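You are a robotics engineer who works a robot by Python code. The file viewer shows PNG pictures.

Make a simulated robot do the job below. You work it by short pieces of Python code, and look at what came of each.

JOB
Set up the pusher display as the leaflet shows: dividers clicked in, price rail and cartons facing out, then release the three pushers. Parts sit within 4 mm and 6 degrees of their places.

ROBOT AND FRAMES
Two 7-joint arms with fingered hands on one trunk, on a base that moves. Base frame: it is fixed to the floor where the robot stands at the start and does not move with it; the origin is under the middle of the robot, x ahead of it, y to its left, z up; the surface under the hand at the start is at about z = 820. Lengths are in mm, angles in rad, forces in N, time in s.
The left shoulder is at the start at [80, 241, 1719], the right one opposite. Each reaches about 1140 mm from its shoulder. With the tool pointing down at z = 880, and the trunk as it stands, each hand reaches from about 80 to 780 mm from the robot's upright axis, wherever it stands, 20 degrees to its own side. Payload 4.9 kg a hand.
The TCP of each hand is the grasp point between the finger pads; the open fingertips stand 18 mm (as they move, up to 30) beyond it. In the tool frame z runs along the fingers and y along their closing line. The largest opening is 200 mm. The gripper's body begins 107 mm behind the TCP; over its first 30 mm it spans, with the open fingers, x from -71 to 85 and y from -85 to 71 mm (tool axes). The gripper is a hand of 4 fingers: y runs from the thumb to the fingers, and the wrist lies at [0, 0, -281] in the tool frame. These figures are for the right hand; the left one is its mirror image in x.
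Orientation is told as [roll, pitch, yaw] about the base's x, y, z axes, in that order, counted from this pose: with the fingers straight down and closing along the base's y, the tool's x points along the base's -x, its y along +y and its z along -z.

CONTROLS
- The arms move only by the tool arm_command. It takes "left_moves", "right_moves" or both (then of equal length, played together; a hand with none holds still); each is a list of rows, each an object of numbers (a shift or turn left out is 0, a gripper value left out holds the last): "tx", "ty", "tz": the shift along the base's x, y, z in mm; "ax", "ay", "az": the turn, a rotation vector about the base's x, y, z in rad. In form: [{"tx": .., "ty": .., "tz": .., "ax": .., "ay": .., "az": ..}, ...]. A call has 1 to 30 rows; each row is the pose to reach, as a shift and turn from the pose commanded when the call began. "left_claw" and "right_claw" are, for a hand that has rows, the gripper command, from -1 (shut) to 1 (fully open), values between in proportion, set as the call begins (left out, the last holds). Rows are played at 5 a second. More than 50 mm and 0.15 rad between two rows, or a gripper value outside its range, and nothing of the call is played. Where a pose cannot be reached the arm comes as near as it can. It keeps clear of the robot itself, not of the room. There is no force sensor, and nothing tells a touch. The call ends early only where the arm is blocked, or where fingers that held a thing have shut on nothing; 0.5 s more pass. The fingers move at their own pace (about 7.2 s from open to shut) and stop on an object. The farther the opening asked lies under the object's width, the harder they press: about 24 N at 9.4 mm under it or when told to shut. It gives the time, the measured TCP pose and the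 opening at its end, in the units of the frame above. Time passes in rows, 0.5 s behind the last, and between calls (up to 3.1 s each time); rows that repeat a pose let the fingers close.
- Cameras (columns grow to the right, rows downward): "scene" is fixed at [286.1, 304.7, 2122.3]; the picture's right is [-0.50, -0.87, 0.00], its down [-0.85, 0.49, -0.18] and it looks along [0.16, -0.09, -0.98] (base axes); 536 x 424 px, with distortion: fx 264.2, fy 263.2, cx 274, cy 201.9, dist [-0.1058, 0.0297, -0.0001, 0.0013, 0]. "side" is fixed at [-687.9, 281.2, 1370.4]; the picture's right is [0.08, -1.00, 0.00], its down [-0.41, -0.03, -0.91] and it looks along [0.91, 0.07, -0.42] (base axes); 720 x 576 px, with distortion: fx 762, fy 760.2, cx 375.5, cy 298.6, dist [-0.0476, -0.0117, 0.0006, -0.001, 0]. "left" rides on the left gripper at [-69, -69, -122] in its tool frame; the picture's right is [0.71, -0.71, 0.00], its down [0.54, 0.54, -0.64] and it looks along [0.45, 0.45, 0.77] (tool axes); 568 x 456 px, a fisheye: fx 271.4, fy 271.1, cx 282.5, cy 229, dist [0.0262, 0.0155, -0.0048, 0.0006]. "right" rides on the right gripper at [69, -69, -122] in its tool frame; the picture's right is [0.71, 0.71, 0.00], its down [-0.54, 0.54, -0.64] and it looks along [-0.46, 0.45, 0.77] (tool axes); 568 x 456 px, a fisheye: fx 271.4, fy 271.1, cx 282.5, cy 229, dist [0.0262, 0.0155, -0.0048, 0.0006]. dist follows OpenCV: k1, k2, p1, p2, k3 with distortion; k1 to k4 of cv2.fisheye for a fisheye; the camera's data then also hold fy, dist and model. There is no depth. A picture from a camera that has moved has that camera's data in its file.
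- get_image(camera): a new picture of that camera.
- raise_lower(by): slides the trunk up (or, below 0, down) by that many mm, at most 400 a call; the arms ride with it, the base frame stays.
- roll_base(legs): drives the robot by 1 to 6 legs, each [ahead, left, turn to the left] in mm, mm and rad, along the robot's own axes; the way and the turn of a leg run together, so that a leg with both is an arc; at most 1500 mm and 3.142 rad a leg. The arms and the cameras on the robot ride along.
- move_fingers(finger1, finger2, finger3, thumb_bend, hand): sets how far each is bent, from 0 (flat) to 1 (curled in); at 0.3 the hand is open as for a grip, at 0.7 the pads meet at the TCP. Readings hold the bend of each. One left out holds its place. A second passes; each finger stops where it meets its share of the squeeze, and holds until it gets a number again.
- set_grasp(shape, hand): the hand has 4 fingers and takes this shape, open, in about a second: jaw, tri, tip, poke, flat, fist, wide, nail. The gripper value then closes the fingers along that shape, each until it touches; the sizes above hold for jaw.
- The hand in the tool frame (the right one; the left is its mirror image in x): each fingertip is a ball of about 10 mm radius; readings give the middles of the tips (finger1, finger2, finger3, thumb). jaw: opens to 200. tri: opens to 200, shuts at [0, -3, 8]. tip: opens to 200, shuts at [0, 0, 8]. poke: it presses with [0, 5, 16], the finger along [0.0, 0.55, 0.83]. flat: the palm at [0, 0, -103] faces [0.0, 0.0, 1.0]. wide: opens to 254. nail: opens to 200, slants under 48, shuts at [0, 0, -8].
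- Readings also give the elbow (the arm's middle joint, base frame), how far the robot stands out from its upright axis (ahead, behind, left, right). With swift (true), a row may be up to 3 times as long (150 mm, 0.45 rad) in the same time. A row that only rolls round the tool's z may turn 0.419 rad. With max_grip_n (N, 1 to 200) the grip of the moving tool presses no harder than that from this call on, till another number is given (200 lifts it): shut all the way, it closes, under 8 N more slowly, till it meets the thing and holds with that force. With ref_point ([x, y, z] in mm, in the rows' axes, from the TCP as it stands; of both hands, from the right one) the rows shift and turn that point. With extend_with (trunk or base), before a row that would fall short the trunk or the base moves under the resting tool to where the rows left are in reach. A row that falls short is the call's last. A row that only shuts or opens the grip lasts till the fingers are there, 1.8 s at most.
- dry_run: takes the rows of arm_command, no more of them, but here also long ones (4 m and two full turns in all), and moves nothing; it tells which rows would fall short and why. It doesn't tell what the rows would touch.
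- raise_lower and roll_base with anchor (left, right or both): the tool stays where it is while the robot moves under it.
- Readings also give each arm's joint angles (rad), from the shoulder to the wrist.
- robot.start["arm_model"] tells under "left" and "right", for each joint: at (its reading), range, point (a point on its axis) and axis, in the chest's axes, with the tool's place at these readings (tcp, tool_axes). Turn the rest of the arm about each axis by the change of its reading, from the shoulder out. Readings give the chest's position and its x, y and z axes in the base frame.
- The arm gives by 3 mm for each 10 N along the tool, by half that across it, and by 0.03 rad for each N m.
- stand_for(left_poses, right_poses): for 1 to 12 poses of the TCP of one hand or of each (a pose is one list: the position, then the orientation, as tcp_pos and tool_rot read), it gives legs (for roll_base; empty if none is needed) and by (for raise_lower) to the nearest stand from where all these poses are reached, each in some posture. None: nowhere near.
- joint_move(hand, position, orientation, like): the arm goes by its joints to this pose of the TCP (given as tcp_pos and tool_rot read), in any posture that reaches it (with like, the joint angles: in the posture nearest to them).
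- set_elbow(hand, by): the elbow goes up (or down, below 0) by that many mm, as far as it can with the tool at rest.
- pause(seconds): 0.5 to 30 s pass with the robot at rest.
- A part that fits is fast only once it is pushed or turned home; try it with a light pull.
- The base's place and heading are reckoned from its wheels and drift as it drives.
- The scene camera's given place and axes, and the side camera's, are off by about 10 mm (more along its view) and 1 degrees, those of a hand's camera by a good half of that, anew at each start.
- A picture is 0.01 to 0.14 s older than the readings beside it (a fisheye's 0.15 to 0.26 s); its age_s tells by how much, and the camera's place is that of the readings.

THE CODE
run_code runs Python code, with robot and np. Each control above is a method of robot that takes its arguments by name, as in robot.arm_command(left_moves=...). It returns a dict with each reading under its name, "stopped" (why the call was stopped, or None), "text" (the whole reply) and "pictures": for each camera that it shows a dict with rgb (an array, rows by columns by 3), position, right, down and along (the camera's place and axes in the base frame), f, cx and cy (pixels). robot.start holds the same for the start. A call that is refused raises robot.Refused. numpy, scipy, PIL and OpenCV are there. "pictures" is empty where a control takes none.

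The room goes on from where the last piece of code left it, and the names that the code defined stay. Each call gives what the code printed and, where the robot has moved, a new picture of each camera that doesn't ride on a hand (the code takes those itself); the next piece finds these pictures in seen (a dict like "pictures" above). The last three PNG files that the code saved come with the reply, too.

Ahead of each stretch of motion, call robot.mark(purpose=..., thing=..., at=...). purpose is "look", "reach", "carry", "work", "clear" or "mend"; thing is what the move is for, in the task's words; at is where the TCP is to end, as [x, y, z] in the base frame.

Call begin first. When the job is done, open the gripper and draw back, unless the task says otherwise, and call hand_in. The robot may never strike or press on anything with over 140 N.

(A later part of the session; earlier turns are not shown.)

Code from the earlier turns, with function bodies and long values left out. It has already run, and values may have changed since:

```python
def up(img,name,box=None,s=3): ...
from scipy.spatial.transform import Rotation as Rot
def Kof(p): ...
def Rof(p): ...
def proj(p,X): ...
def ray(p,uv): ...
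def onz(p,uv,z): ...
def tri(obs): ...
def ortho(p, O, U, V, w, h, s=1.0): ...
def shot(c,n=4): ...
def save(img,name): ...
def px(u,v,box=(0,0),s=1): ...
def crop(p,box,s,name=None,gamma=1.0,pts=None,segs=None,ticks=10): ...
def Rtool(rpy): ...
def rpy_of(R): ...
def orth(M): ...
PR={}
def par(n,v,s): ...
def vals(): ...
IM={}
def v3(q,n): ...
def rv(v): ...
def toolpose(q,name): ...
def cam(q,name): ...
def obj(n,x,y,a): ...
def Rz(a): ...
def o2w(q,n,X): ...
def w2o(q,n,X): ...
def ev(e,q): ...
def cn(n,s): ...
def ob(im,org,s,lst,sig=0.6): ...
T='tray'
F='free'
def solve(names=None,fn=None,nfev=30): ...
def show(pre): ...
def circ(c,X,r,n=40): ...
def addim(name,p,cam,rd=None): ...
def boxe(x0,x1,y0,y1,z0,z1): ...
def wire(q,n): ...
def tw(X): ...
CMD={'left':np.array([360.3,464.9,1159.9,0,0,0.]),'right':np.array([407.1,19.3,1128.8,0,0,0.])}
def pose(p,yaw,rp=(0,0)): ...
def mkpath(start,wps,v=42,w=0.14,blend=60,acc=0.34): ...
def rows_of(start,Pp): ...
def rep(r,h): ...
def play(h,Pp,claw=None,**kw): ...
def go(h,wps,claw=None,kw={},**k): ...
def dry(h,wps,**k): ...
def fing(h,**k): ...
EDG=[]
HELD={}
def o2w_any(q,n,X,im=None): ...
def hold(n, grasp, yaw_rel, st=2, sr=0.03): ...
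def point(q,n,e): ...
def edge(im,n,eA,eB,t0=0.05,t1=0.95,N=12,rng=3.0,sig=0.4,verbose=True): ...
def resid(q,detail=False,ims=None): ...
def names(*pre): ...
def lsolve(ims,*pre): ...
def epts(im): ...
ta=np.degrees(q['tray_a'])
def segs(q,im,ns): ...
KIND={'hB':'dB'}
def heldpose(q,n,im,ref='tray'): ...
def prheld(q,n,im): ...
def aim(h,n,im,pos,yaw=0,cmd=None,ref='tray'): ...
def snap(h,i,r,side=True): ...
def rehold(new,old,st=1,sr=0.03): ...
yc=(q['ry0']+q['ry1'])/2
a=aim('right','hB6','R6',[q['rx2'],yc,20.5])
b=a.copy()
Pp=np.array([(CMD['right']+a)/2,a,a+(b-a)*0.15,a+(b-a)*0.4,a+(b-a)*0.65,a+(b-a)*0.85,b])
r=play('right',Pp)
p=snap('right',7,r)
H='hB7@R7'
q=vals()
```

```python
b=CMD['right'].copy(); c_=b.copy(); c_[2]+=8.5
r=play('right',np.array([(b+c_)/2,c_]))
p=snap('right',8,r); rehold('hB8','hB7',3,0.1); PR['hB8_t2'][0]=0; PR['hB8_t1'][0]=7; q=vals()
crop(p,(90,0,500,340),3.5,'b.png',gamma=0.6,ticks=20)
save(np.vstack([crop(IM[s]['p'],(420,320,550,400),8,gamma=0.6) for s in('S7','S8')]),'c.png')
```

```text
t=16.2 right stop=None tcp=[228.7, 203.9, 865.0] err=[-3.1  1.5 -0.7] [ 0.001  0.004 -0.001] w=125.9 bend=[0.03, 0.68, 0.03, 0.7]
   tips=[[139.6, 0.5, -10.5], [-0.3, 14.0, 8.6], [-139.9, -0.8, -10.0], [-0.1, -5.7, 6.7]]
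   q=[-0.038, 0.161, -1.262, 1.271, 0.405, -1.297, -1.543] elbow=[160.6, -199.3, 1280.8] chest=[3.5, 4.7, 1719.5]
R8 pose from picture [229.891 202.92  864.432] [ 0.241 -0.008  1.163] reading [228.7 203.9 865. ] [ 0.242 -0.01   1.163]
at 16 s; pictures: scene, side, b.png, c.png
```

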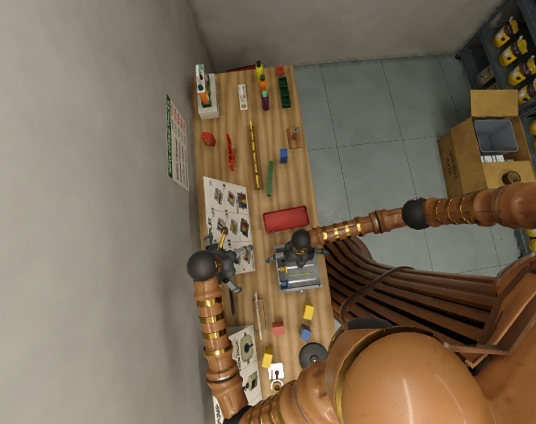

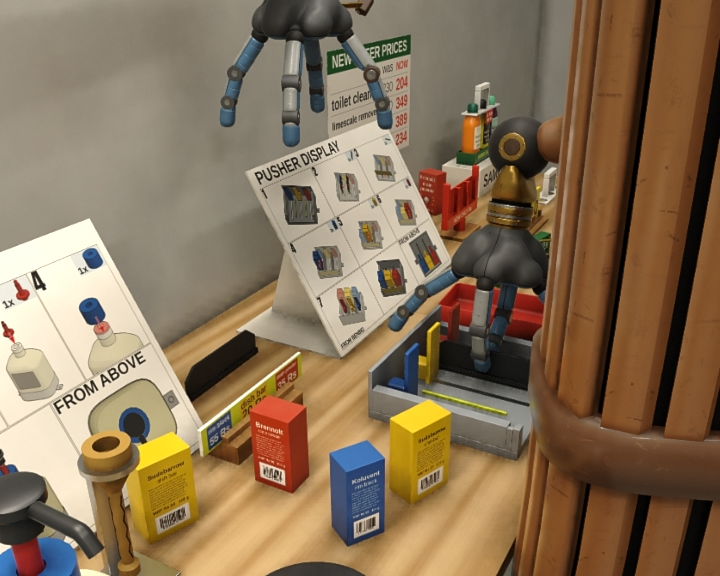

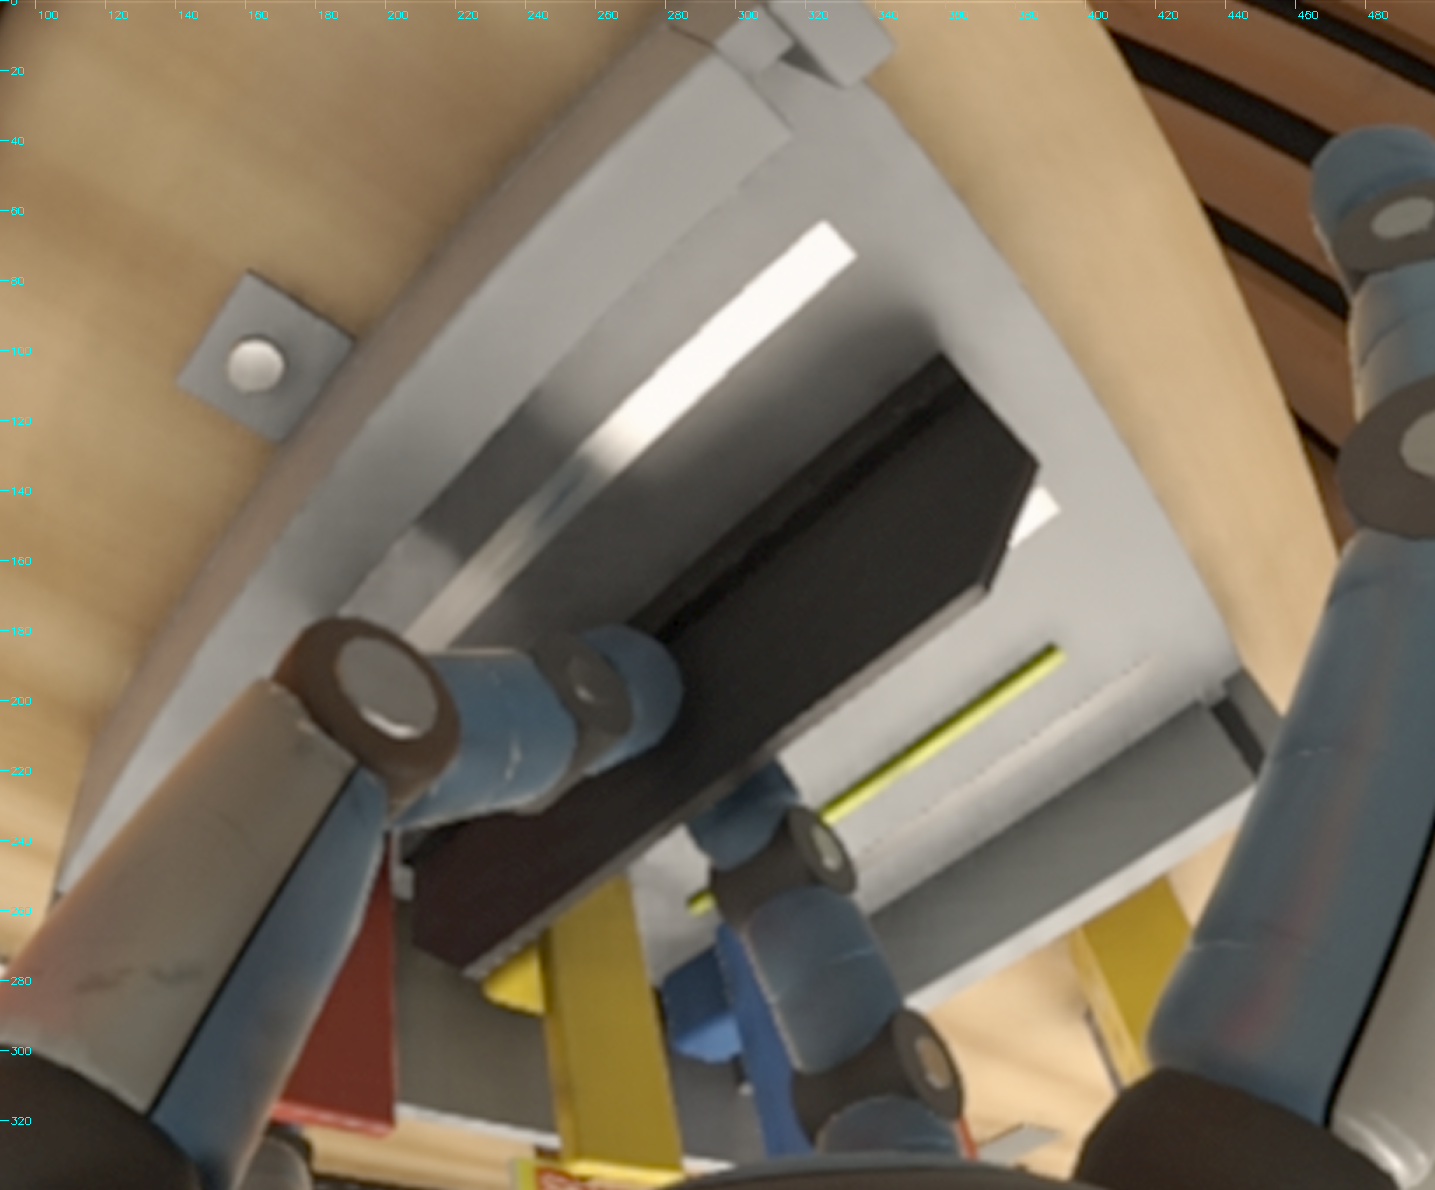

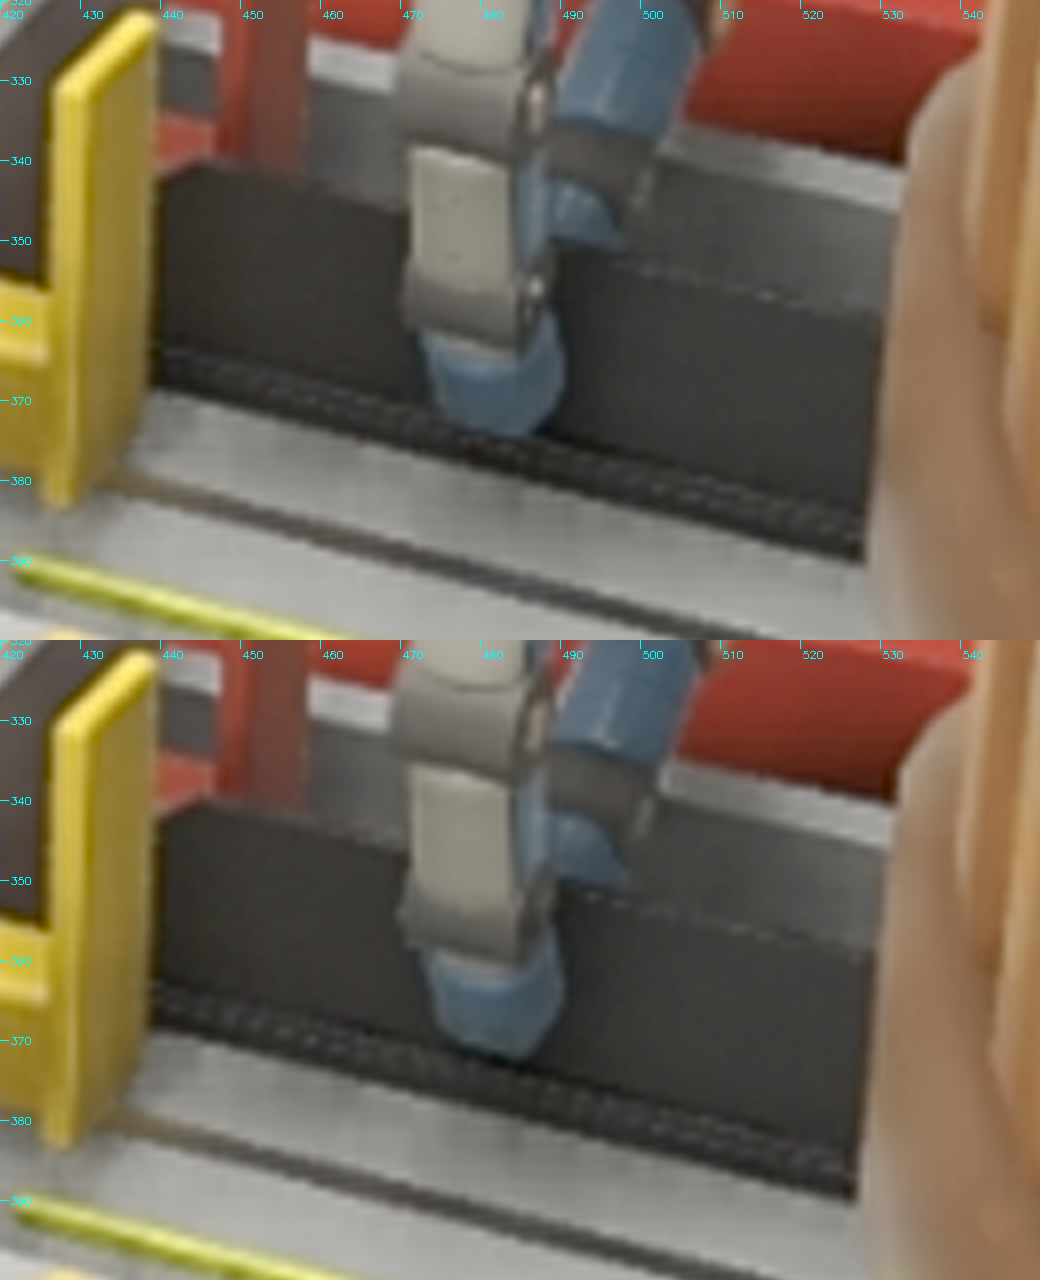

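```python
H='hB8@R8'
ob('R8',(90,0),3.5,[(F,'scrR',256,365),(T,'W-ts,-D,hs',896,46),(T,'W-ts,sy0,hs',846,89),(T,'W-ts,sy1,hs',793,133),(T,'W,sy1,hs',717,50),(T,'rx1,ry0,rz',1060,650),(T,'rx1,ry1,rz',689,906),(T,'-W+ts,-D,hb',1243,669),(H,'df,-dl,0',942,351),(H,'-dt,-dl,de',1041,465),(H,'-dt,-dl+dc2,dh',990,594),(H,'dt,dl,de',412,944),(H,'dt,dl-dc,dh',462,971)])
lsolve(['R8'],'R8_','hB8_')
edge('R8',H,'df,-dl,0','df,dl,0',0.02,0.3,N=6); edge('R8',H,'-dt,-dl,dh','-dt,dl,dh',0.15,0.42,rng=2)
edge('R8',T,'-W,-D,hb','W,-D,hb',0.15,0.85); edge('R8',T,'-W+ts,-D,hs','-W+ts,D,hs',0.15,0.65);edge('R8',T,'-W+ts,-D,hb','-W+ts,D,hb',0.1,0.7)
edge('S8',H,'-df,-dl,0','-df,dl,0',0.12,0.88,rng=2.5,sig=0.25)
lsolve(['R8','S8'],'R8_','hB8_'); q=vals(); prheld(q,'hB8','R8'); print(toolpose(q,'R8')[0]-CMD['right'][:3])
```

```text
R8 rms 0.51 [('tray', '-W+ts,-D,hb', array([-0. , -1.6]))]
R8_t0=0.2±0.2; R8_r0=0.02°±0.11; R8_t1=-0.4±0.1; R8_r1=-0.03°±0.10; R8_t2=-2.2±0.3; R8_r2=0.15°±0.08; hB8_t0=0.8±0.2; hB8_r0=14.22°±1.02; hB8_t1=5.7±0.4; hB8_r1=0.51°±0.46; hB8_t2=-2.2±0.6; hB8_r2=-0.04°±0.40
R8 hB8@R8 df,-dl,0 | df,dl,0 6 [0.4 0.4 0.4 0.3 0.3 0.3]
R8 hB8@R8 -dt,-dl,dh | -dt,dl,dh 11 [-0.1 -0.2 -0.1 -0.2 -0.2 -0.2 -0.1 -0.1  0.  -0.1 -0.5]
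R8 tray -W,-D,hb | W,-D,hb 12 [-0.2  0.1 -0.  -0.2 -0.2 -0.  -0.1  0.1 -0.2 -0.2 -0.   0.2]
R8 tray -W+ts,-D,hs | -W+ts,D,hs 12 [-0.6 -0.7 -0.6 -0.6 -0.6 -0.6 -0.6 -0.6 -0.6 -0.6 -0.6 -0.6]
R8 tray -W+ts,-D,hb | -W+ts,D,hb 11 [-0.4 -0.4 -0.4 -0.4 -0.5 -0.4 -0.4 -0.4 -0.4 -0.5 -0.4]
S8 hB8@R8 -df,-dl,0 | -df,dl,0 12 [-0.9 -0.9 -0.8 -0.9 -0.8 -0.8 -0.9 -0.9 -0.9 -0.9 -0.9 -1. ]
R8 rms 0.45 [('tray', '-W+ts,-D,hb', array([ 0.1, -1.2]))]
R8 edges rms 0.14 []
S8 edges rms 0.17 []
R8_t0=0.1±0.2; R8_r0=-0.01°±0.10; R8_t1=-0.3±0.1; R8_r1=-0.05°±0.08; R8_t2=-2.6±0.2; R8_r2=0.17°±0.07; hB8_t0=0.7±0.2; hB8_r0=14.96°±0.51; hB8_t1=6.0±0.2; hB8_r1=0.40°±0.25; hB8_t2=-1.5±0.3; hB8_r2=0.10°±0.24
hB8 in tray [34.27 -3.88 11.66] [ 0.12 -1.17 -0.21]
[-2.411  0.638 -3.658]
at 16 s; pictures: none, as the robot has not moved
```

```python
hov=pose(o2w(q,'b2',[0,0,135]),np.degrees(q['b2_a'])-90)
u=pose(o2w(q,'tray',[42,-4,150]),ta+90)
robot.mark(purpose='clear',thing='divider',at=list(u[:3]))
r=fing('right',finger2=0.575,thumb_bend=0.655)
robot.mark(purpose='reach',thing='blue carton',at=list(hov[:3]))
m=CMD['right'].copy(); m[2]+=35
r=go('right',[m,u,hov],blend=[10,50])
p=snap('right',9,r); q=vals()
crop(p,(90,0,500,340),3.5,'a.png',gamma=0.7,segs=segs(q,'R9',['b2']),ticks=20)
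crop(IM['S9']['p'],(360,290,550,470),6,'c.png',gamma=0.7)
```

```text
t=17.4 right stop=None tcp=[229.9, 203.4, 866.0] err=[-1.9  1.   0.3] [ 0.001  0.004 -0.001] w=127.3 bend=[0.03, 0.61, 0.03, 0.65]
   tips=[[139.6, 0.5, -10.5], [0.1, 32.4, 8.0], [-139.9, -0.8, -10.0], [0.1, -22.2, 7.8]]
   q=[-0.038, 0.161, -1.262, 1.274, 0.405, -1.299, -1.543] elbow=[162.8, -198.3, 1280.8] chest=[3.8, 4.4, 1719.6]
t=21.5 right stop=None tcp=[699.9, 0.9, 954.1] err=[-1.1  1.5 -0.1] [ 0.004  0.003 -0.   ] w=127.2 bend=[0.04, 0.57, 0.03, 0.65]
   tips=[[139.6, 0.5, -10.5], [0.4, 42.2, 7.8], [-139.9, -0.8, -10.0], [0.1, -22.2, 7.8]]
   q=[0.049, 0.658, -0.97, 0.848, 0.555, -1.3, -2.04] elbow=[377.3, -221.3, 1379.9] chest=[5.3, 4.2, 1719.8]
R9 pose from picture [699.966  -0.275 952.645] [ 0.004 -0.004  1.116] reading [699.9   0.9 954.1] [ 0.004 -0.002  1.115]
at 21 s; pictures: scene, side, a.png, c.png
```

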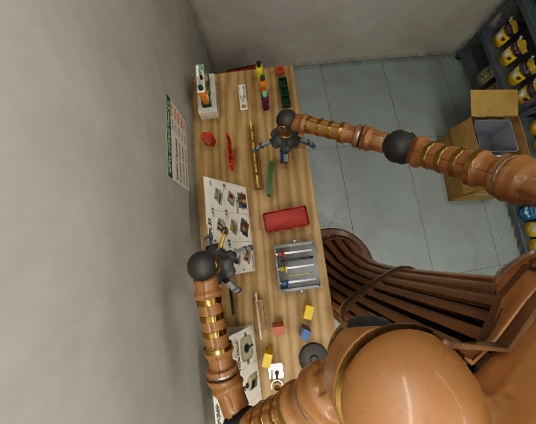

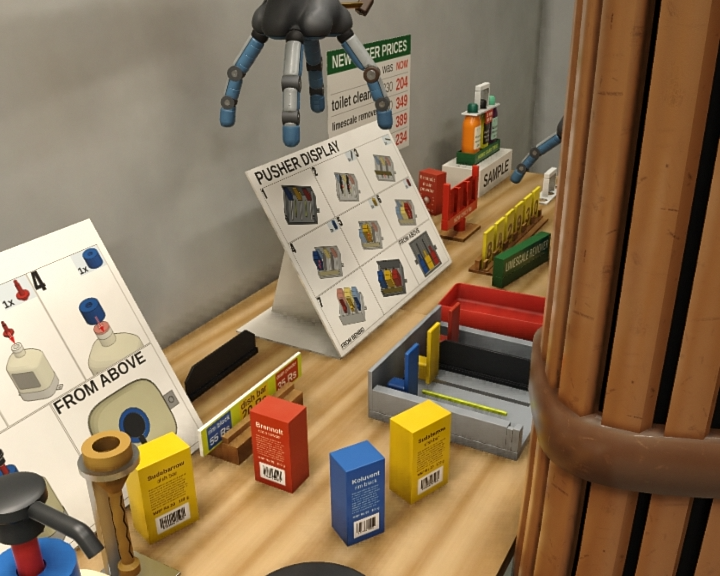

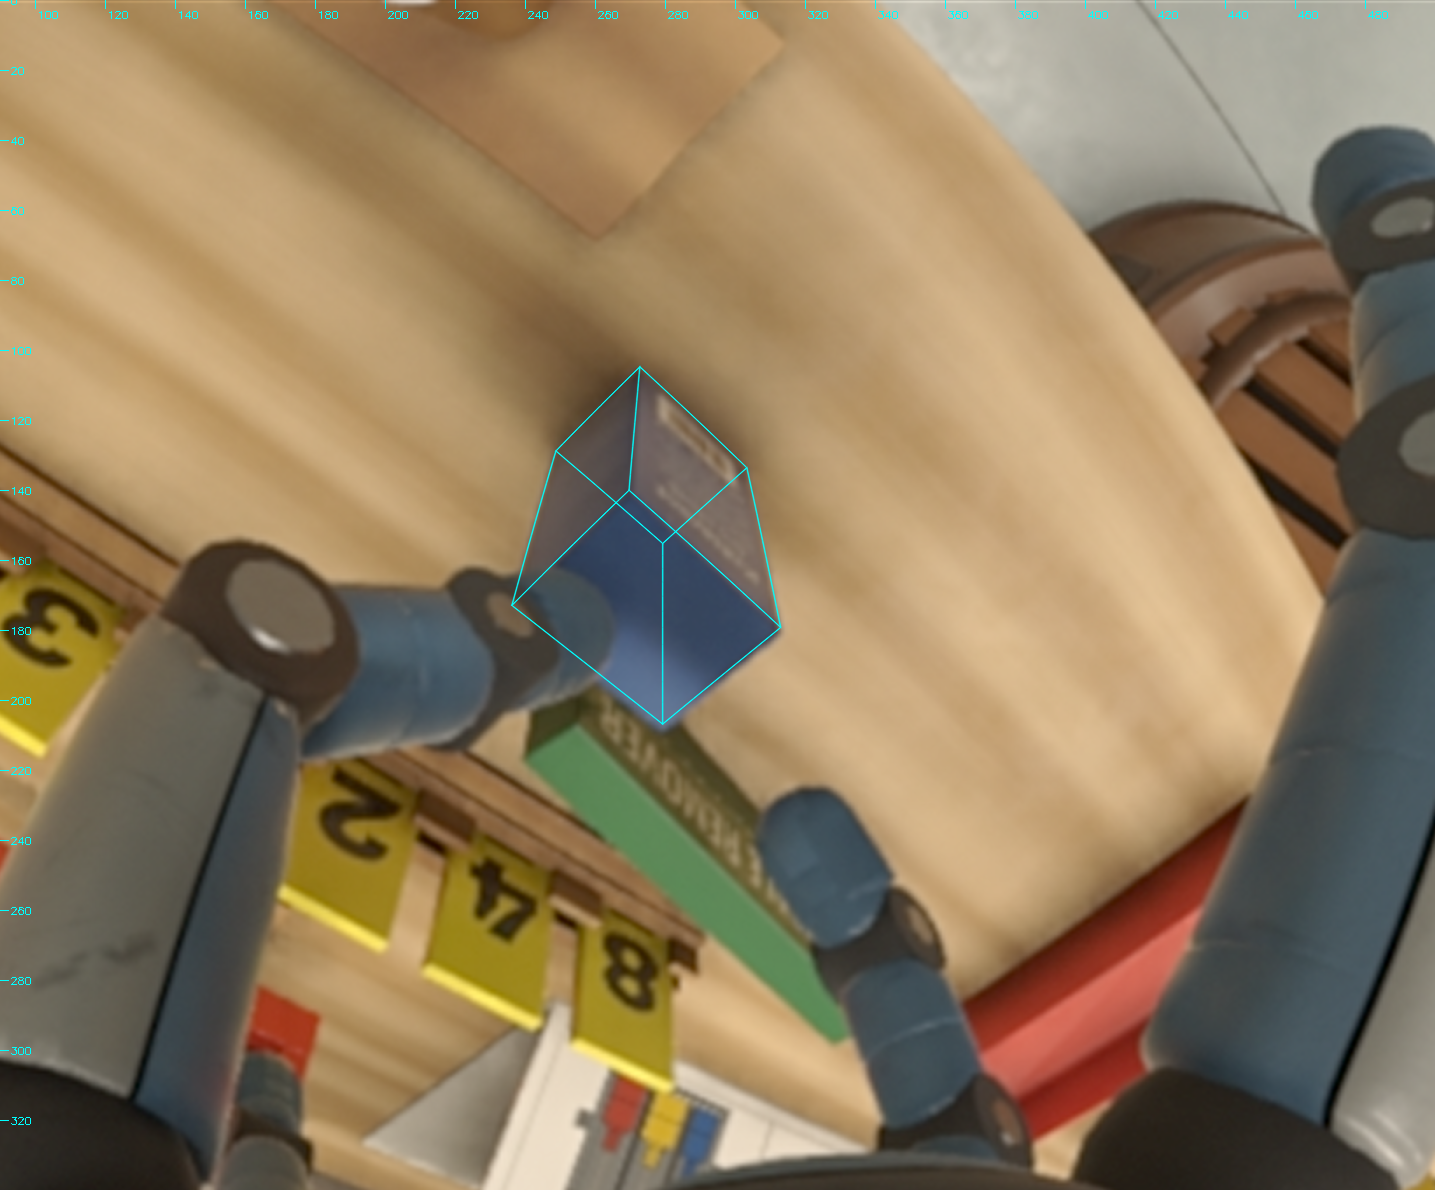

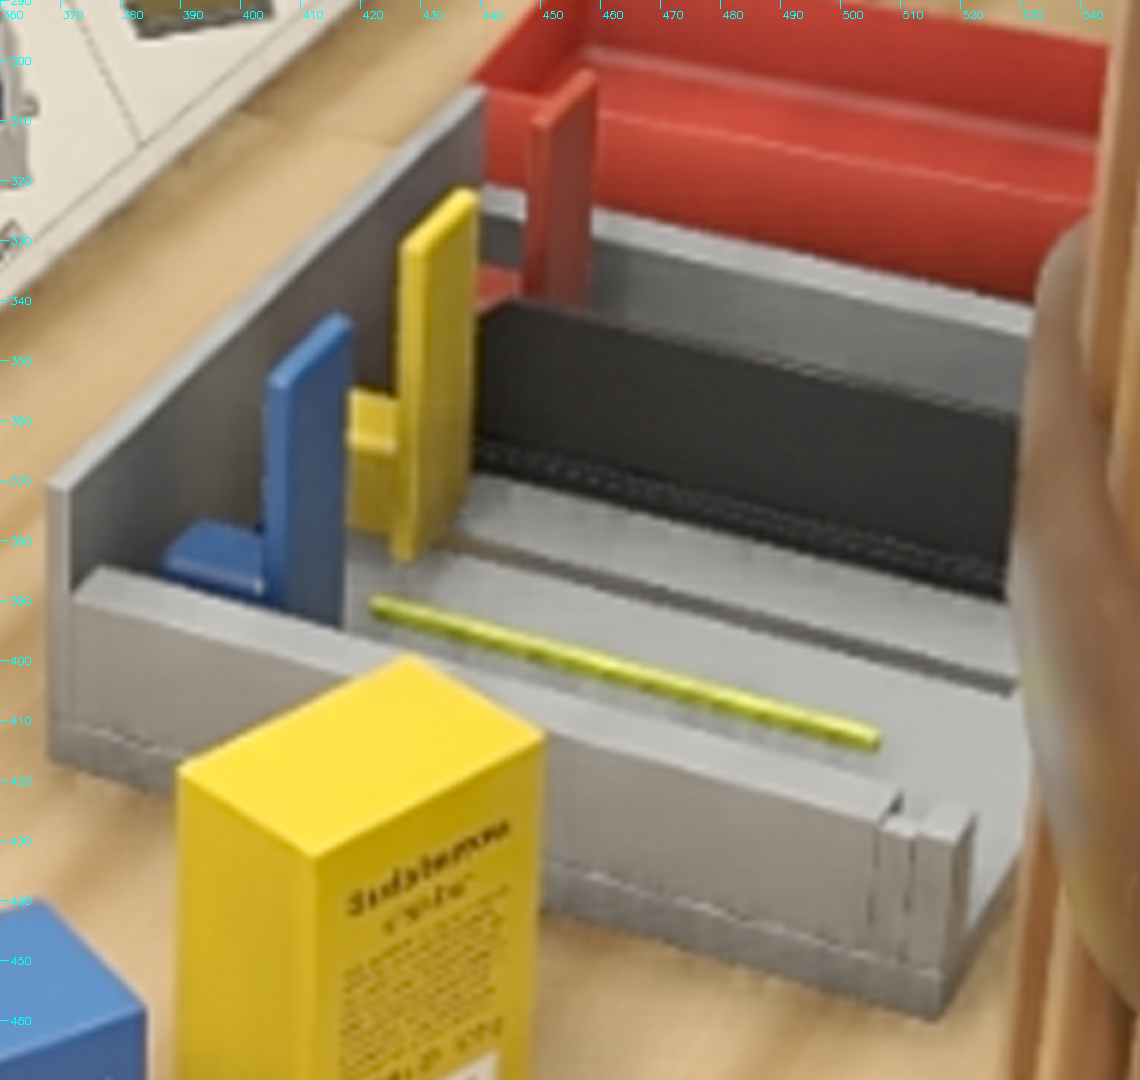

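```python
FB=np.array([0.0,0.17,0.3,0.37,0.5,0.63,0.7])
FJ=np.array([[[102,-67],[128,-34],[143,-13]],[[101,-64],[121,-28],[130,-4.5]],[[93,-58],[107,-18],[110,8]],[[95,-59],[100,-18],[92.5,8]],[[86,-54],[73,-15],[60,8]],[[67,-47],[43,-14],[27.5,8]],[[50,-46],[24,-14],[10,8]]],float)
def handsph(h,bend):
    sx=1 if h=='right' else -1; out=[]; lab=[]
    for nm,d,b in zip(['f1','f2','f3','th'],[(sx,0),(0,1),(-sx,0),(0,-1)],bend):
        J=np.array([[np.interp(b,FB,FJ[:,j,k]) for k in range(2)] for j in range(3)]); J=np.vstack([[55,-112],J])
        for j,rad in enumerate([12,11,10]):
            for t in np.linspace(0,1,8):
                r_,z=J[j]+t*(J[j+1]-J[j]); out.append([d[0]*r_,d[1]*r_,z,rad]); lab.append(nm+str(j))
    for a in np.linspace(0,2*np.pi,24,endpoint=False):
        out.append([50*np.cos(a),50*np.sin(a),-130,27]); lab.append('body')
    for z in range(-160,-290,-15): out.append([0,0,z,52]); lab.append('wrist')
    for t in np.linspace(0,1,4): out.append([sx*(69+15*t),-69-15*t,-122-26*t,14]); lab.append('cam')
    return np.array(out),lab
def obst(q):
    g=type('g',(),q); B={}
    def bx(n,x0,x1,y0,y1,z0,z1): B[n]=(np.array([(x0+x1)/2,(y0+y1)/2,(z0+z1)/2]),np.eye(3),np.array([x1-x0,y1-y0,z1-z0])/2)
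    bx('table',-1500,1100,-143,465,-30,0); bx('wall',-1500,1500,464,500,0,1500)
    bx('floor',-g.W,g.W,-g.D,g.D,0,g.hb); bx('wallL',-g.W,-g.W+g.ts,-g.D,g.D,0,g.hs); bx('wallR',g.W-g.ts,g.W,-g.D,g.D,0,g.hs); bx('back',-g.W,g.W,g.D-g.tb,g.D,0,g.hB)
    for c in 'byr': bx('push'+c,q[f'p{c}x']-17,q[f'p{c}x']+17,55,61,0,93); bx('block'+c,q[f'p{c}x']-11,q[f'p{c}x']+11,61,86,0,37)
    bx('div2',g.rx2-2,g.rx2+2,-82,74,0,55); bx('div1',g.rx1-2,g.rx1+2,-82,74,0,55); bx('railT',-103,103,-90,-86,0,47)
    for n,x0,x1,y0 in [('leaf',3,430,207),('leafP',-680,-249,248)]:
        B[n]=(np.array([(x0+x1)/2,y0+77,134]),Rot.from_euler('x',60,degrees=True).as_matrix(),np.array([(x1-x0)/2,154,2.5]))
    bx('bin',178,292,-92,136,0,35); bx('post',-497,-447,138,190,0,164); bx('holder',-272,-130,188,236,0,35); bx('disc',-510,-365,-95,55,0,35)
    bx('pump',-720,-540,0,170,0,250); bx('digits',405,790,135,147,0,80)
    for n in ['b1','b2','y1','y2','r1','r2','rail','dA']+PLACED:
        if n in GONE: continue
        k=KIND.get(n,n)
        if k=='rail': hs=[g.rl,2,g.rz1/2]
        elif k=='dA': hs=[2,g.dl,g.de/2]
        else: hs=[q[k[0]+'w']/2,q[k[0]+'d']/2,q[k[0]+'h']/2]
        B[n]=(w2o(q,'tray',o2w(q,n,[0,0,hs[2]+(g.hb if n in PLACED else 0)])),Rz(q[n+'_a']-q['tray_a']),np.array(hs))
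    B.update(MORE); return B
GONE=set(); PLACED=[]; MORE={}
def clear(h,Pp,bend,held=None,skip=(),lim=25):
    q=vals(); B=obst(q); Sp,lab=handsph(h,bend)
    if held:
        t0,Rn=HELD[held]; X=np.vstack([e[::2] for e in wire(q,KIND[held])]+[e[-1:] for e in wire(q,KIND[held])]); X=(X-t0)@(rv(v3(q,held+'_r'))@Rn).T+v3(q,held+'_t')
        Sp=np.vstack([Sp,np.c_[X,np.zeros(len(X))]]); lab=lab+['held']*len(X)
    Pp=np.atleast_2d(Pp)
    if len(Pp)>1: Pp=np.array([np.interp(np.arange(0,len(Pp)-0.99,0.25),np.arange(len(Pp)),Pp[:,k]) for k in range(6)]).T
    X=np.array([w2o(q,'tray',Sp[:,:3]@Rtool(p[3:]).T+p[:3]) for p in Pp]); res=[]
    for n,(c,Rb,hs) in B.items():
        if n in skip: continue
        d=np.abs((X-c)@Rb)-hs; d=np.linalg.norm(np.maximum(d,0),axis=-1)+np.minimum(d.max(-1),0)-Sp[:,3]
        i,j=np.unravel_index(d.argmin(),d.shape)
        if d[i,j]<lim: res.append((round(float(d[i,j]),1),n,lab[j],i/4))
    return sorted(res)
def TP(x,y,z,yaw,tilt=None):
    q=vals(); p=pose(o2w(q,'tray',[x,y,z]),np.degrees(q['tray_a'])+yaw)
    if tilt is not None:
        e=rpy_of(rv(Rz(q['tray_a'])@np.radians(tilt))@Rtool(p[3:])); e[2]+=2*np.pi*np.round((p[5]-e[2])/2/np.pi); p[3:]=e
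    return p
def tpos(n): q=vals(); return np.r_[w2o(q,'tray',o2w(q,n,[0,0,0]))[:2],np.degrees(q[n+'_a']-q['tray_a'])]
x,y,a=tpos('dA'); print(x,y,a)
wp=[TP(-122,y-10,300,a+90),TP(x-4,y,100,a+90)]
Pp=mkpath(CMD['left'],wp,blend=70); print(len(Pp),clear('left',Pp,[.37,.675,.37,.665]))
print(clear('left',TP(x,y,35,a+90),[.37,.675,.37,.665]))
for n in ['b1','y1','y2','r1']:
    x,y,a=tpos(n)
    for d in (0,90,180,270):
        w=q[n[0]+'d'] if d%180==0 else q[n[0]+'w']; b=0.7-(w/2+8)/250
        print(n,d,round(a+d),clear('left',[TP(x,y,200,a+d),TP(x,y,90,a+d)],[0,b,0,b],skip=(n,)))
```

```text
-110.97526213288856 332.6251594967014 -88.68114390311217
12 [(10.2, 'leaf', 'f11', np.float64(7.0)), (22.0, 'leafP', 'f31', np.float64(8.75))]
[(4.2, 'dA', 'f22', np.float64(0.0)), (17.0, 'table', 'f12', np.float64(0.0))]
b1 0 148 [(15.5, 'y1', 'f32', np.float64(1.0))]
b1 90 238 [(7.9, 'y1', 'f21', np.float64(1.0)), (16.0, 'r1', 'f32', np.float64(1.0))]
b1 180 328 [(15.5, 'y1', 'f12', np.float64(1.0))]
b1 270 418 [(7.9, 'y1', 'th1', np.float64(1.0)), (16.0, 'r1', 'f12', np.float64(1.0))]
y1 0 158 [(16.3, 'b1', 'f12', np.float64(1.0))]
y1 90 248 [(5.6, 'b1', 'th1', np.float64(1.0))]
y1 180 338 [(16.3, 'b1', 'f32', np.float64(1.0))]
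y1 270 428 [(5.6, 'b1', 'f21', np.float64(1.0))]
y2 0 161 [(-0.6, 'r1', 'f32', np.float64(1.0)), (20.3, 'post', 'f10', np.float64(1.0))]
y2 90 251 [(-11.5, 'leafP', 'f32', np.float64(1.0)), (12.3, 'post', 'th1', np.float64(0.5))]
y2 180 341 [(-0.6, 'r1', 'f12', np.float64(1.0)), (20.3, 'post', 'f30', np.float64(1.0))]
y2 270 431 [(-11.5, 'leafP', 'f12', np.float64(1.0)), (12.3, 'post', 'f21', np.float64(0.5))]
r1 0 90 [(12.7, 'b1', 'f32', np.float64(1.0)), (19.3, 'leafP', 'f12', np.float64(1.0)), (19.6, 'y1', 'f32', np.float64(1.0))]
r1 90 180 []
r1 180 270 [(12.7, 'b1', 'f12', np.float64(1.0)), (19.3, 'leafP', 'f32', np.float64(1.0)), (19.6, 'y1', 'f12', np.float64(1.0))]
r1 270 360 []
at 21 s; pictures: none, as the robot has not moved
```

```python
x,y,a=tpos('dA')
robot.mark(purpose='reach',thing='divider',at=list(TP(x,y,35,0)[:3]))
r=fing('left',finger1=0.37,finger3=0.37,finger2=0.672,thumb_bend=0.662)
r=go('left',[TP(-126,y-10,300,a+90),TP(x-6,y,95,a+90)],blend=70)
p=snap('left',10,r); q=vals()
crop(p,(0,0,568,400),2.5,'a.png',gamma=0.7,segs=segs(q,'L10',['dA','rail','r1']),ticks=20)
crop(p,(150,50,480,330),4,'b.png',gamma=0.6,ticks=20)
crop(IM['S10']['p'],(140,200,340,420),5,'c.png',gamma=0.7)
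```

```text
t=23.4 left stop=None tcp=[360.2, 462.3, 1161.1] err=[-0.1 -2.6  1.2] [-0.003  0.003  0.001] w=79.6 bend=[0.37, 0.57, 0.37, 0.66]
   tips=[[-91.8, 0.2, 8.8], [0.6, 39.1, 14.3], [92.7, 0.0, 7.8], [-0.9, -19.6, 9.2]]
   q=[-1.105, -0.935, 1.093, 2.244, 0.799, -1.651, 1.906] elbow=[-41.8, 570.0, 1437.4] chest=[5.0, 4.1, 1719.8]
t=26.2 left stop=None tcp=[217.2, 572.8, 914.7] err=[-0.  -1.6  0.5] [ 0.     0.003 -0.002] w=79.6 bend=[0.37, 0.67, 0.37, 0.66]
   tips=[[-91.8, 0.2, 8.8], [1.1, 18.2, 8.1], [92.7, 0.0, 7.8], [-0.9, -19.6, 9.2]]
   q=[-0.639, -0.764, 0.855, 1.696, 0.592, -1.203, 0.895] elbow=[-131.6, 437.6, 1377.2] chest=[4.3, 2.7, 1719.9]
L10 pose from picture [217.672 571.503 914.422] [-0.     0.005 -0.384] reading [217.2 572.8 914.7] [-0.001  0.003 -0.383]
at 26 s; pictures: scene, side, a.png, b.png, c.png
```

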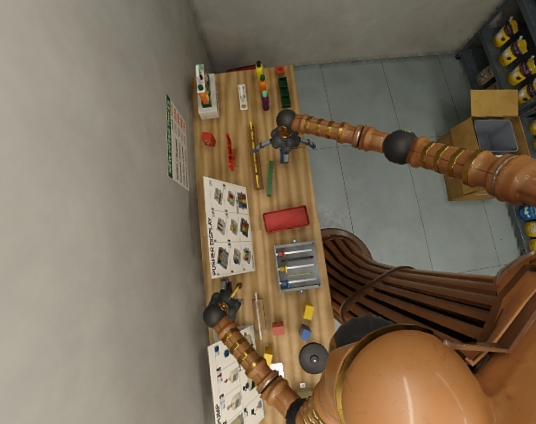

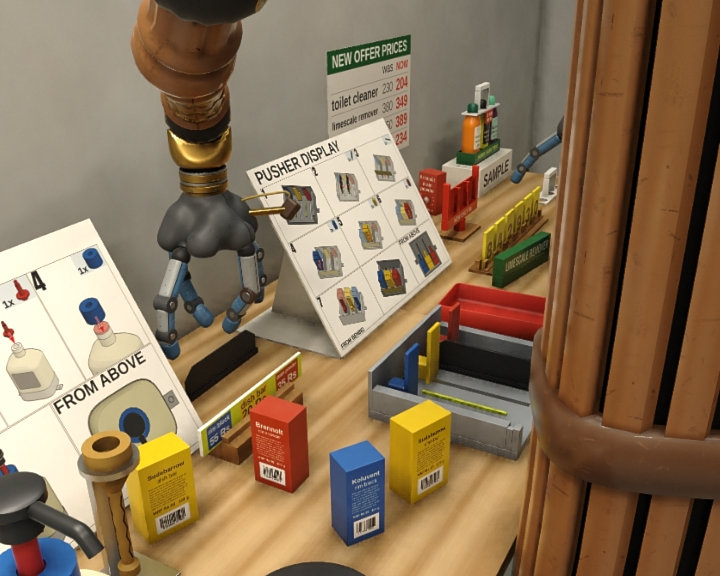

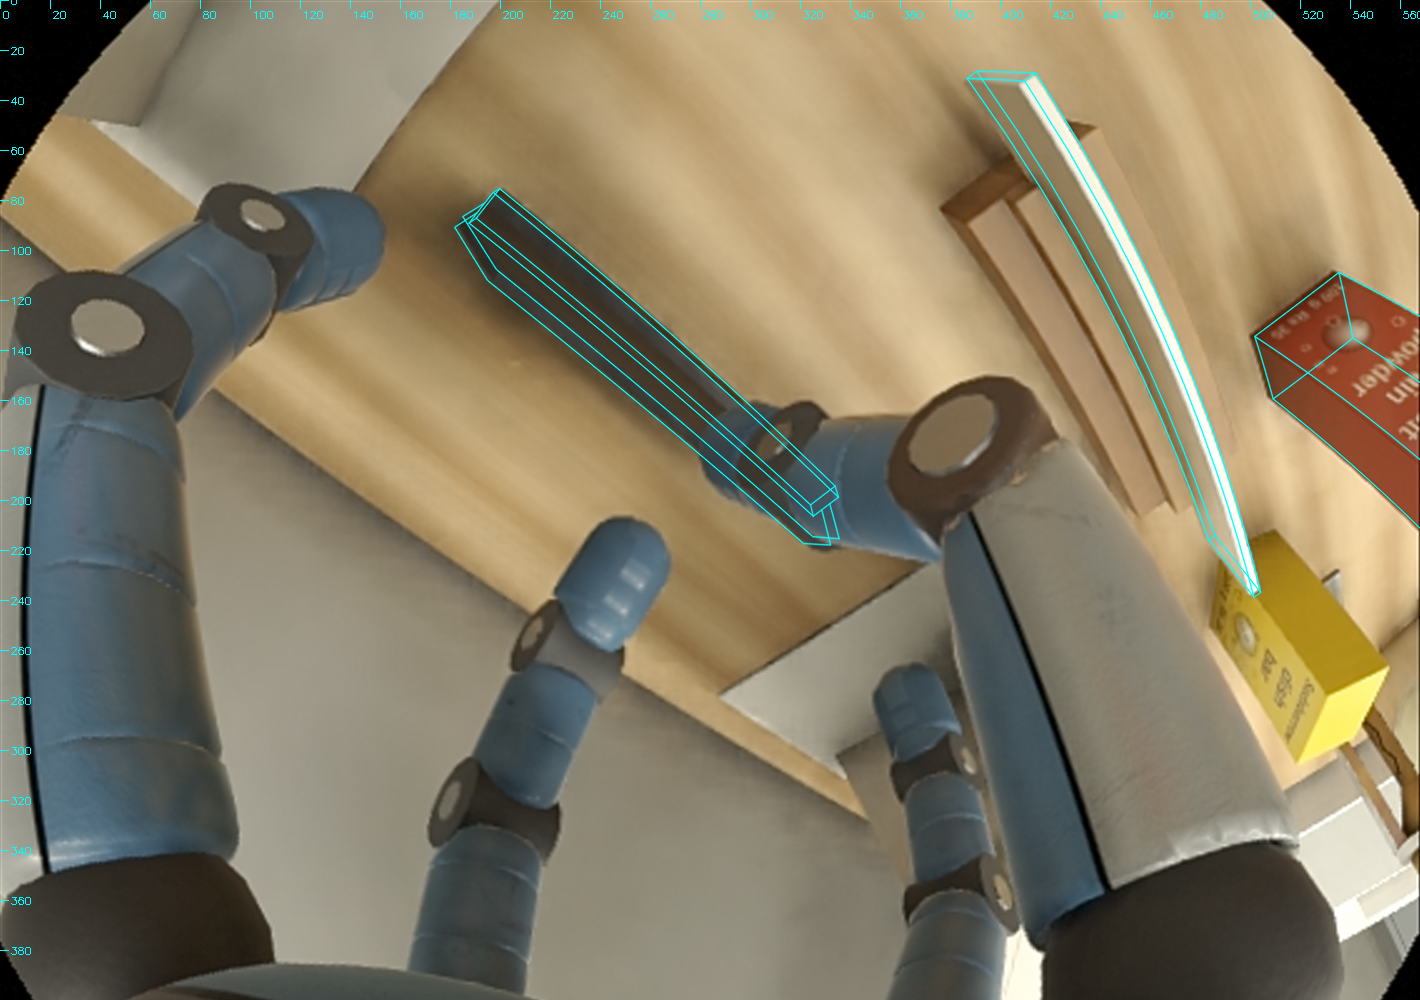

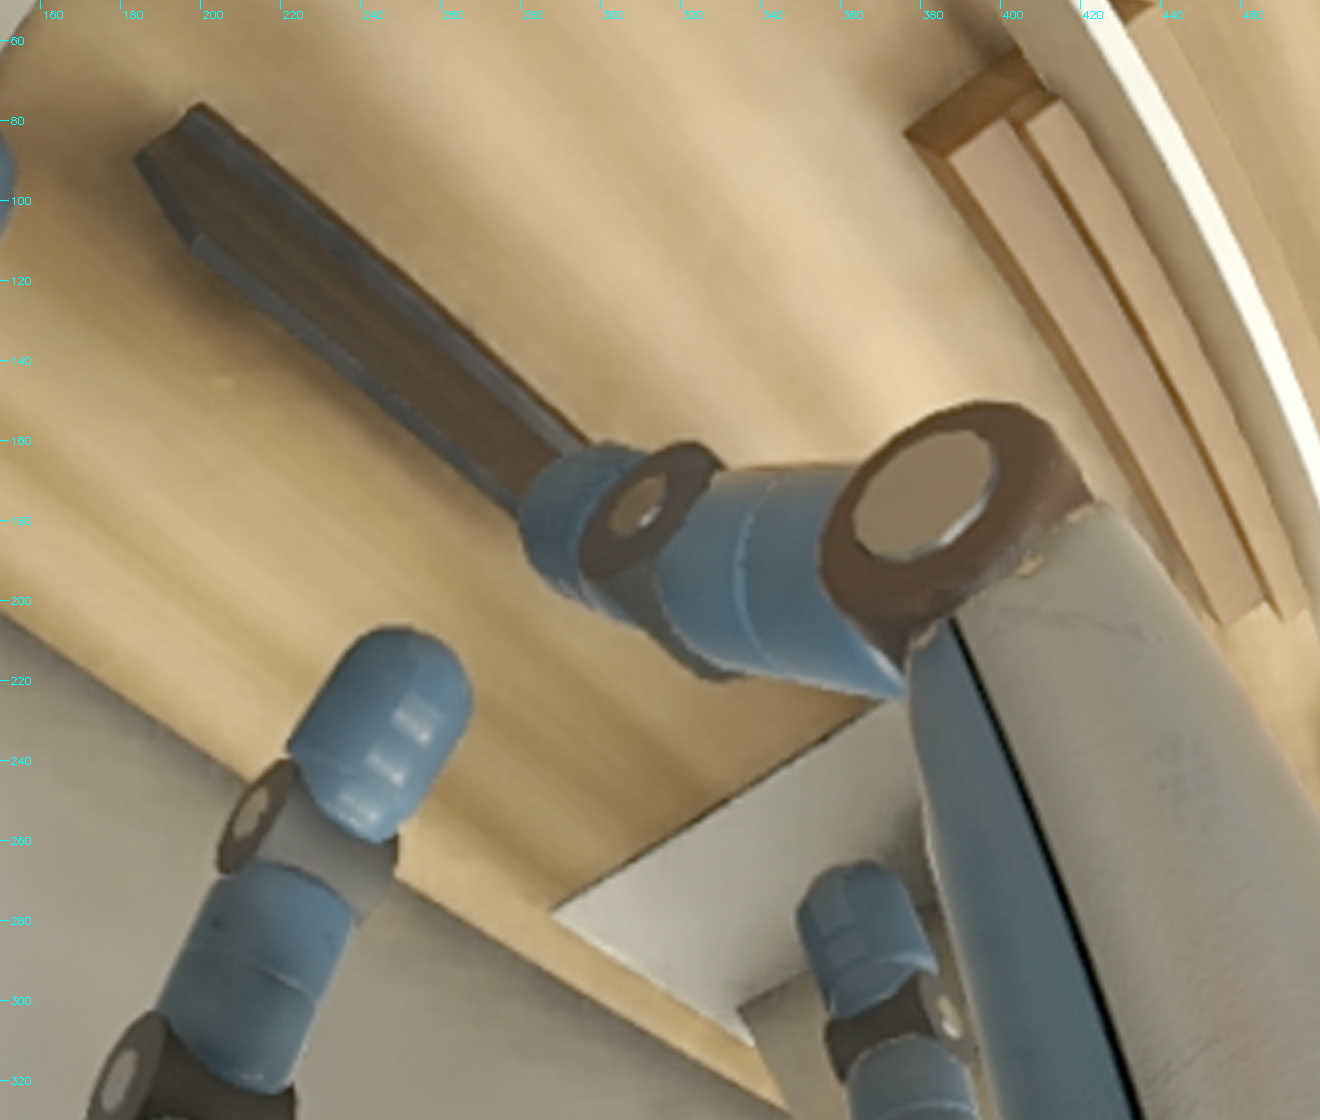

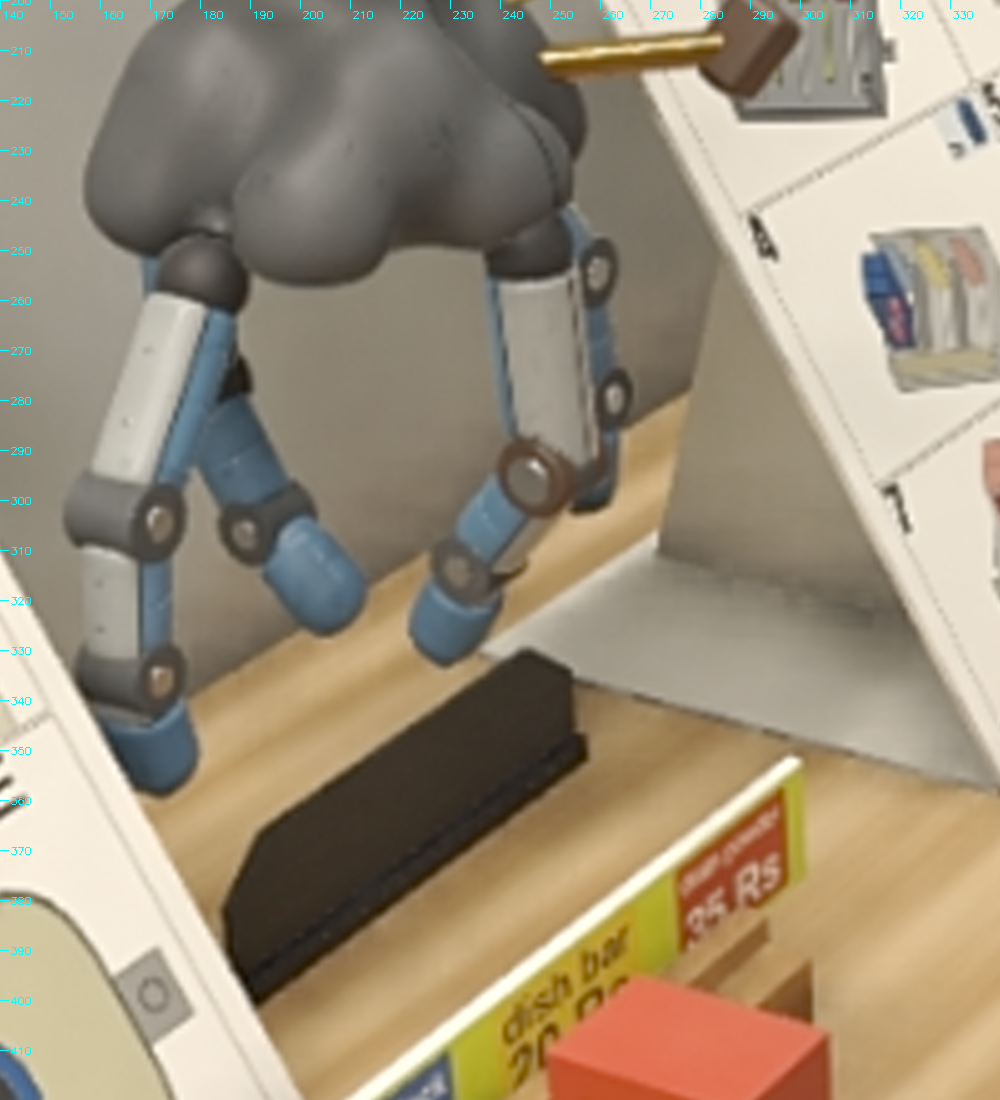

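```python
ob('L10',(150,50),4,[('dA','df,dl,0',202,100),('dA','-dt,dl,de',131,160),('dA','-dt,dl-dc,dh',183,247),('L10','rb,-j3s,zb',949,1013)])
ob('L10',(0,0),2.5,[('L10','-rb,-j3s,zb',263,214),('L10','-rb2,-j2s,zb2',108,326),('L10','rb2,-j2s,zb2',1001,889)],1.0)
ob('S10',(140,200),5,[('L10','rb,-j3s,zb',161,682),('L10','rb2,-j2s,zb2',158,522),('L10','-rb,-j3s,zb',614,397),('L10','-rb2,-j2s,zb2',597,269)],.4)
edge('L10','dA','df,-dl,0','df,dl,0',0.42,0.97,rng=1.5); edge('L10','dA','-dt,-dl,dh','-dt,dl,dh',0.45,0.85,rng=2)
edge('S0','dA','df,-dl,0','df,dl,0',0.05,0.95,rng=1.5,sig=.3); edge('S0','dA','-dt,-dl,dh','-dt,dl,dh',0.15,0.8,rng=1.5,sig=.3)
edge('L10','rail','-rl,rt/2,rz1','rl,rt/2,rz1',0.2,0.95,rng=2); edge('L10','rail','-rl,-rt/2,rz1','rl,-rt/2,rz1',0.2,0.95,rng=2); edge('L10','rail','rl,0,rz0','rl,0,rz1',0.2,0.8,N=4,rng=2)
def cedge(im,n,pairs,**k):
    kind=KIND.get(n.split('@')[0],n)
    for s in pairs:
        s=s.split(); kk=dict(N=5,t0=0.15,t1=0.85,rng=2.5); kk.update(k)
        if len(s)>2: kk['t0'],kk['t1']=float(s[2]),float(s[3])
        edge(im,n,cn(kind,s[0]),cn(kind,s[1]),**kk)
cedge('L10','r1',['--0 +-0','+-0 ++0','++0 ++h 0.1 0.7']); cedge('L10','y2',['-+0 -+h','--h -+h','--h +-h','-+h ++h'])
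print(solve()); resid(vals(),True,['L0','L10','S0','S10']); show(['left_','L10_','dA_','rail_','rt','rl','rz0','rz1','z0','y2_'])
q=vals(); t,Rt=toolpose(q,'L10'); print(w2o(q,'dA',t),t-CMD['left'][:3],rpy_of(Rt)-CMD['left'][3:])
c=cam(q,'L10')
crop(IM['L10']['p'],(200,130,380,280),6,'b.png',gamma=0.6,segs=[circ(c,t+Rt@f,10) for f in [[0,17,8],[0,-19.5,8]]])
g=pose(o2w(q,'dA',[0,-1,35])+CMD['left'][:3]-t,np.degrees(q['dA_a'])+90)
m=g.copy(); m[2]+=35
r=go('left',[m,g],v=25,blend=10)
p=snap('left',11,r); q=vals()
crop(p,(130,50,460,330),4,'a.png',gamma=0.6,segs=segs(q,'L11',['dA']),ticks=20)
```

```text
L10 dA df,-dl,0 | df,dl,0 12 [-0.1  0.   0.2  0.2  0.3  0.4  0.3  0.4  0.6  0.6  0.7  0.8]
L10 dA -dt,-dl,dh | -dt,dl,dh 12 [0.3 0.3 0.4 0.4 0.4 0.5 0.3 0.5 0.5 0.2 0.7 0.7]
S0 dA df,-dl,0 | df,dl,0 12 [0.  0.1 0.1 0.1 0.2 0.2 0.2 0.3 0.4 0.3 0.4 0.4]
S0 dA -dt,-dl,dh | -dt,dl,dh 12 [-0.1 -0.1  0.   0.   0.1  0.1  0.1  0.1  0.2  0.2  0.2  0.2]
L10 rail -rl,rt/2,rz1 | rl,rt/2,rz1 2 [-1.6 -1.7]
L10 rail -rl,-rt/2,rz1 | rl,-rt/2,rz1 12 [-0.2 -0.2 -0.3 -0.4 -0.5 -0.5 -0.5 -0.6 -0.6 -0.6 -0.6 -0.7]
L10 rail rl,0,rz0 | rl,0,rz1 1 [-0.7]
L10 r1 (-0.5*rw,-0.5*rd,0) | (0.5*rw,-0.5*rd,0) 5 [1.9 1.9 1.9 1.9 1.9]
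L10 r1 (0.5*rw,-0.5*rd,0) | (0.5*rw,0.5*rd,0) 5 [2.  2.  1.9 1.9 1.9]
L10 r1 (0.5*rw,0.5*rd,0) | (0.5*rw,0.5*rd,rh) 5 [0.9 0.9 1.  1.  0.9]
L10 y2 (-0.5*yw,0.5*yd,0) | (-0.5*yw,0.5*yd,yh) 5 [-0.1  0.  -0.2 -0.1  0.1]
L10 y2 (-0.5*yw,-0.5*yd,yh) | (-0.5*yw,0.5*yd,yh) 5 [-1.3 -1.3 -1.3 -1.2 -1.2]
L10 y2 (-0.5*yw,-0.5*yd,yh) | (0.5*yw,-0.5*yd,yh) 5 [0.8 0.9 1.  1.  1. ]
L10 y2 (-0.5*yw,0.5*yd,yh) | (0.5*yw,0.5*yd,yh) 5 [0.6 0.7 0.7 0.7 0.5]
132.34010370161232
L0 rms 0.36 []
L10 rms 0.43 []
L10 edges rms 0.16 []
S0 rms 0.33 []
S0 edges rms 0.04 []
S10 rms 0.19 []
left_t0=4.5±0.3; left_r0=0.01°±0.08; left_t1=4.1±0.4; left_r1=-0.38°±0.10; left_t2=11.2±0.4; left_r2=-0.36°±0.06; z0=819.5±0.6; y2_x=-84.6±0.8; y2_y=552.1±0.7; y2_a=137.72°±0.60; rail_x=93.3±0.6; rail_y=494.7±0.5; rail_a=-23.31°±0.18; dA_x=222.3±0.6; dA_y=571.6±0.6; dA_a=-112.19°±0.19; rl=102.7±0.4; rt=4.6±0.4; rz0=25.7±0.7; rz1=61.1±0.5; L10_t0=-0.3±0.5; L10_r0=-0.09°±0.10; L10_t1=-0.3±0.5; L10_r1=0.03°±0.09; L10_t2=0.7±0.4; L10_r2=-0.02°±0.08
[ 1.717 -4.804 95.757] [-0.06  -2.572  1.026] [-0.002  0.004 -0.003]
t=27.7 left stop=None tcp=[221.1, 572.5, 854.0] err=[-0.3 -2.1  0.5] [0.    0.003 0.004] w=79.6 bend=[0.37, 0.67, 0.37, 0.66]
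   tips=[[-91.8, 0.2, 8.8], [1.1, 18.2, 8.1], [92.7, 0.0, 7.8], [-0.9, -19.6, 9.2]]
   q=[-0.688, -0.689, 0.864, 1.51, 0.572, -1.093, 0.852] elbow=[-105.3, 434.6, 1357.7] chest=[4.4, 2.6, 1719.8]
L11 pose from picture [221.864 573.131 853.576] [ 0.     0.002 -0.383] reading [221.1 572.5 854. ] [-0.001  0.003 -0.383]
at 28 s; pictures: scene, side, b.png, a.png
```

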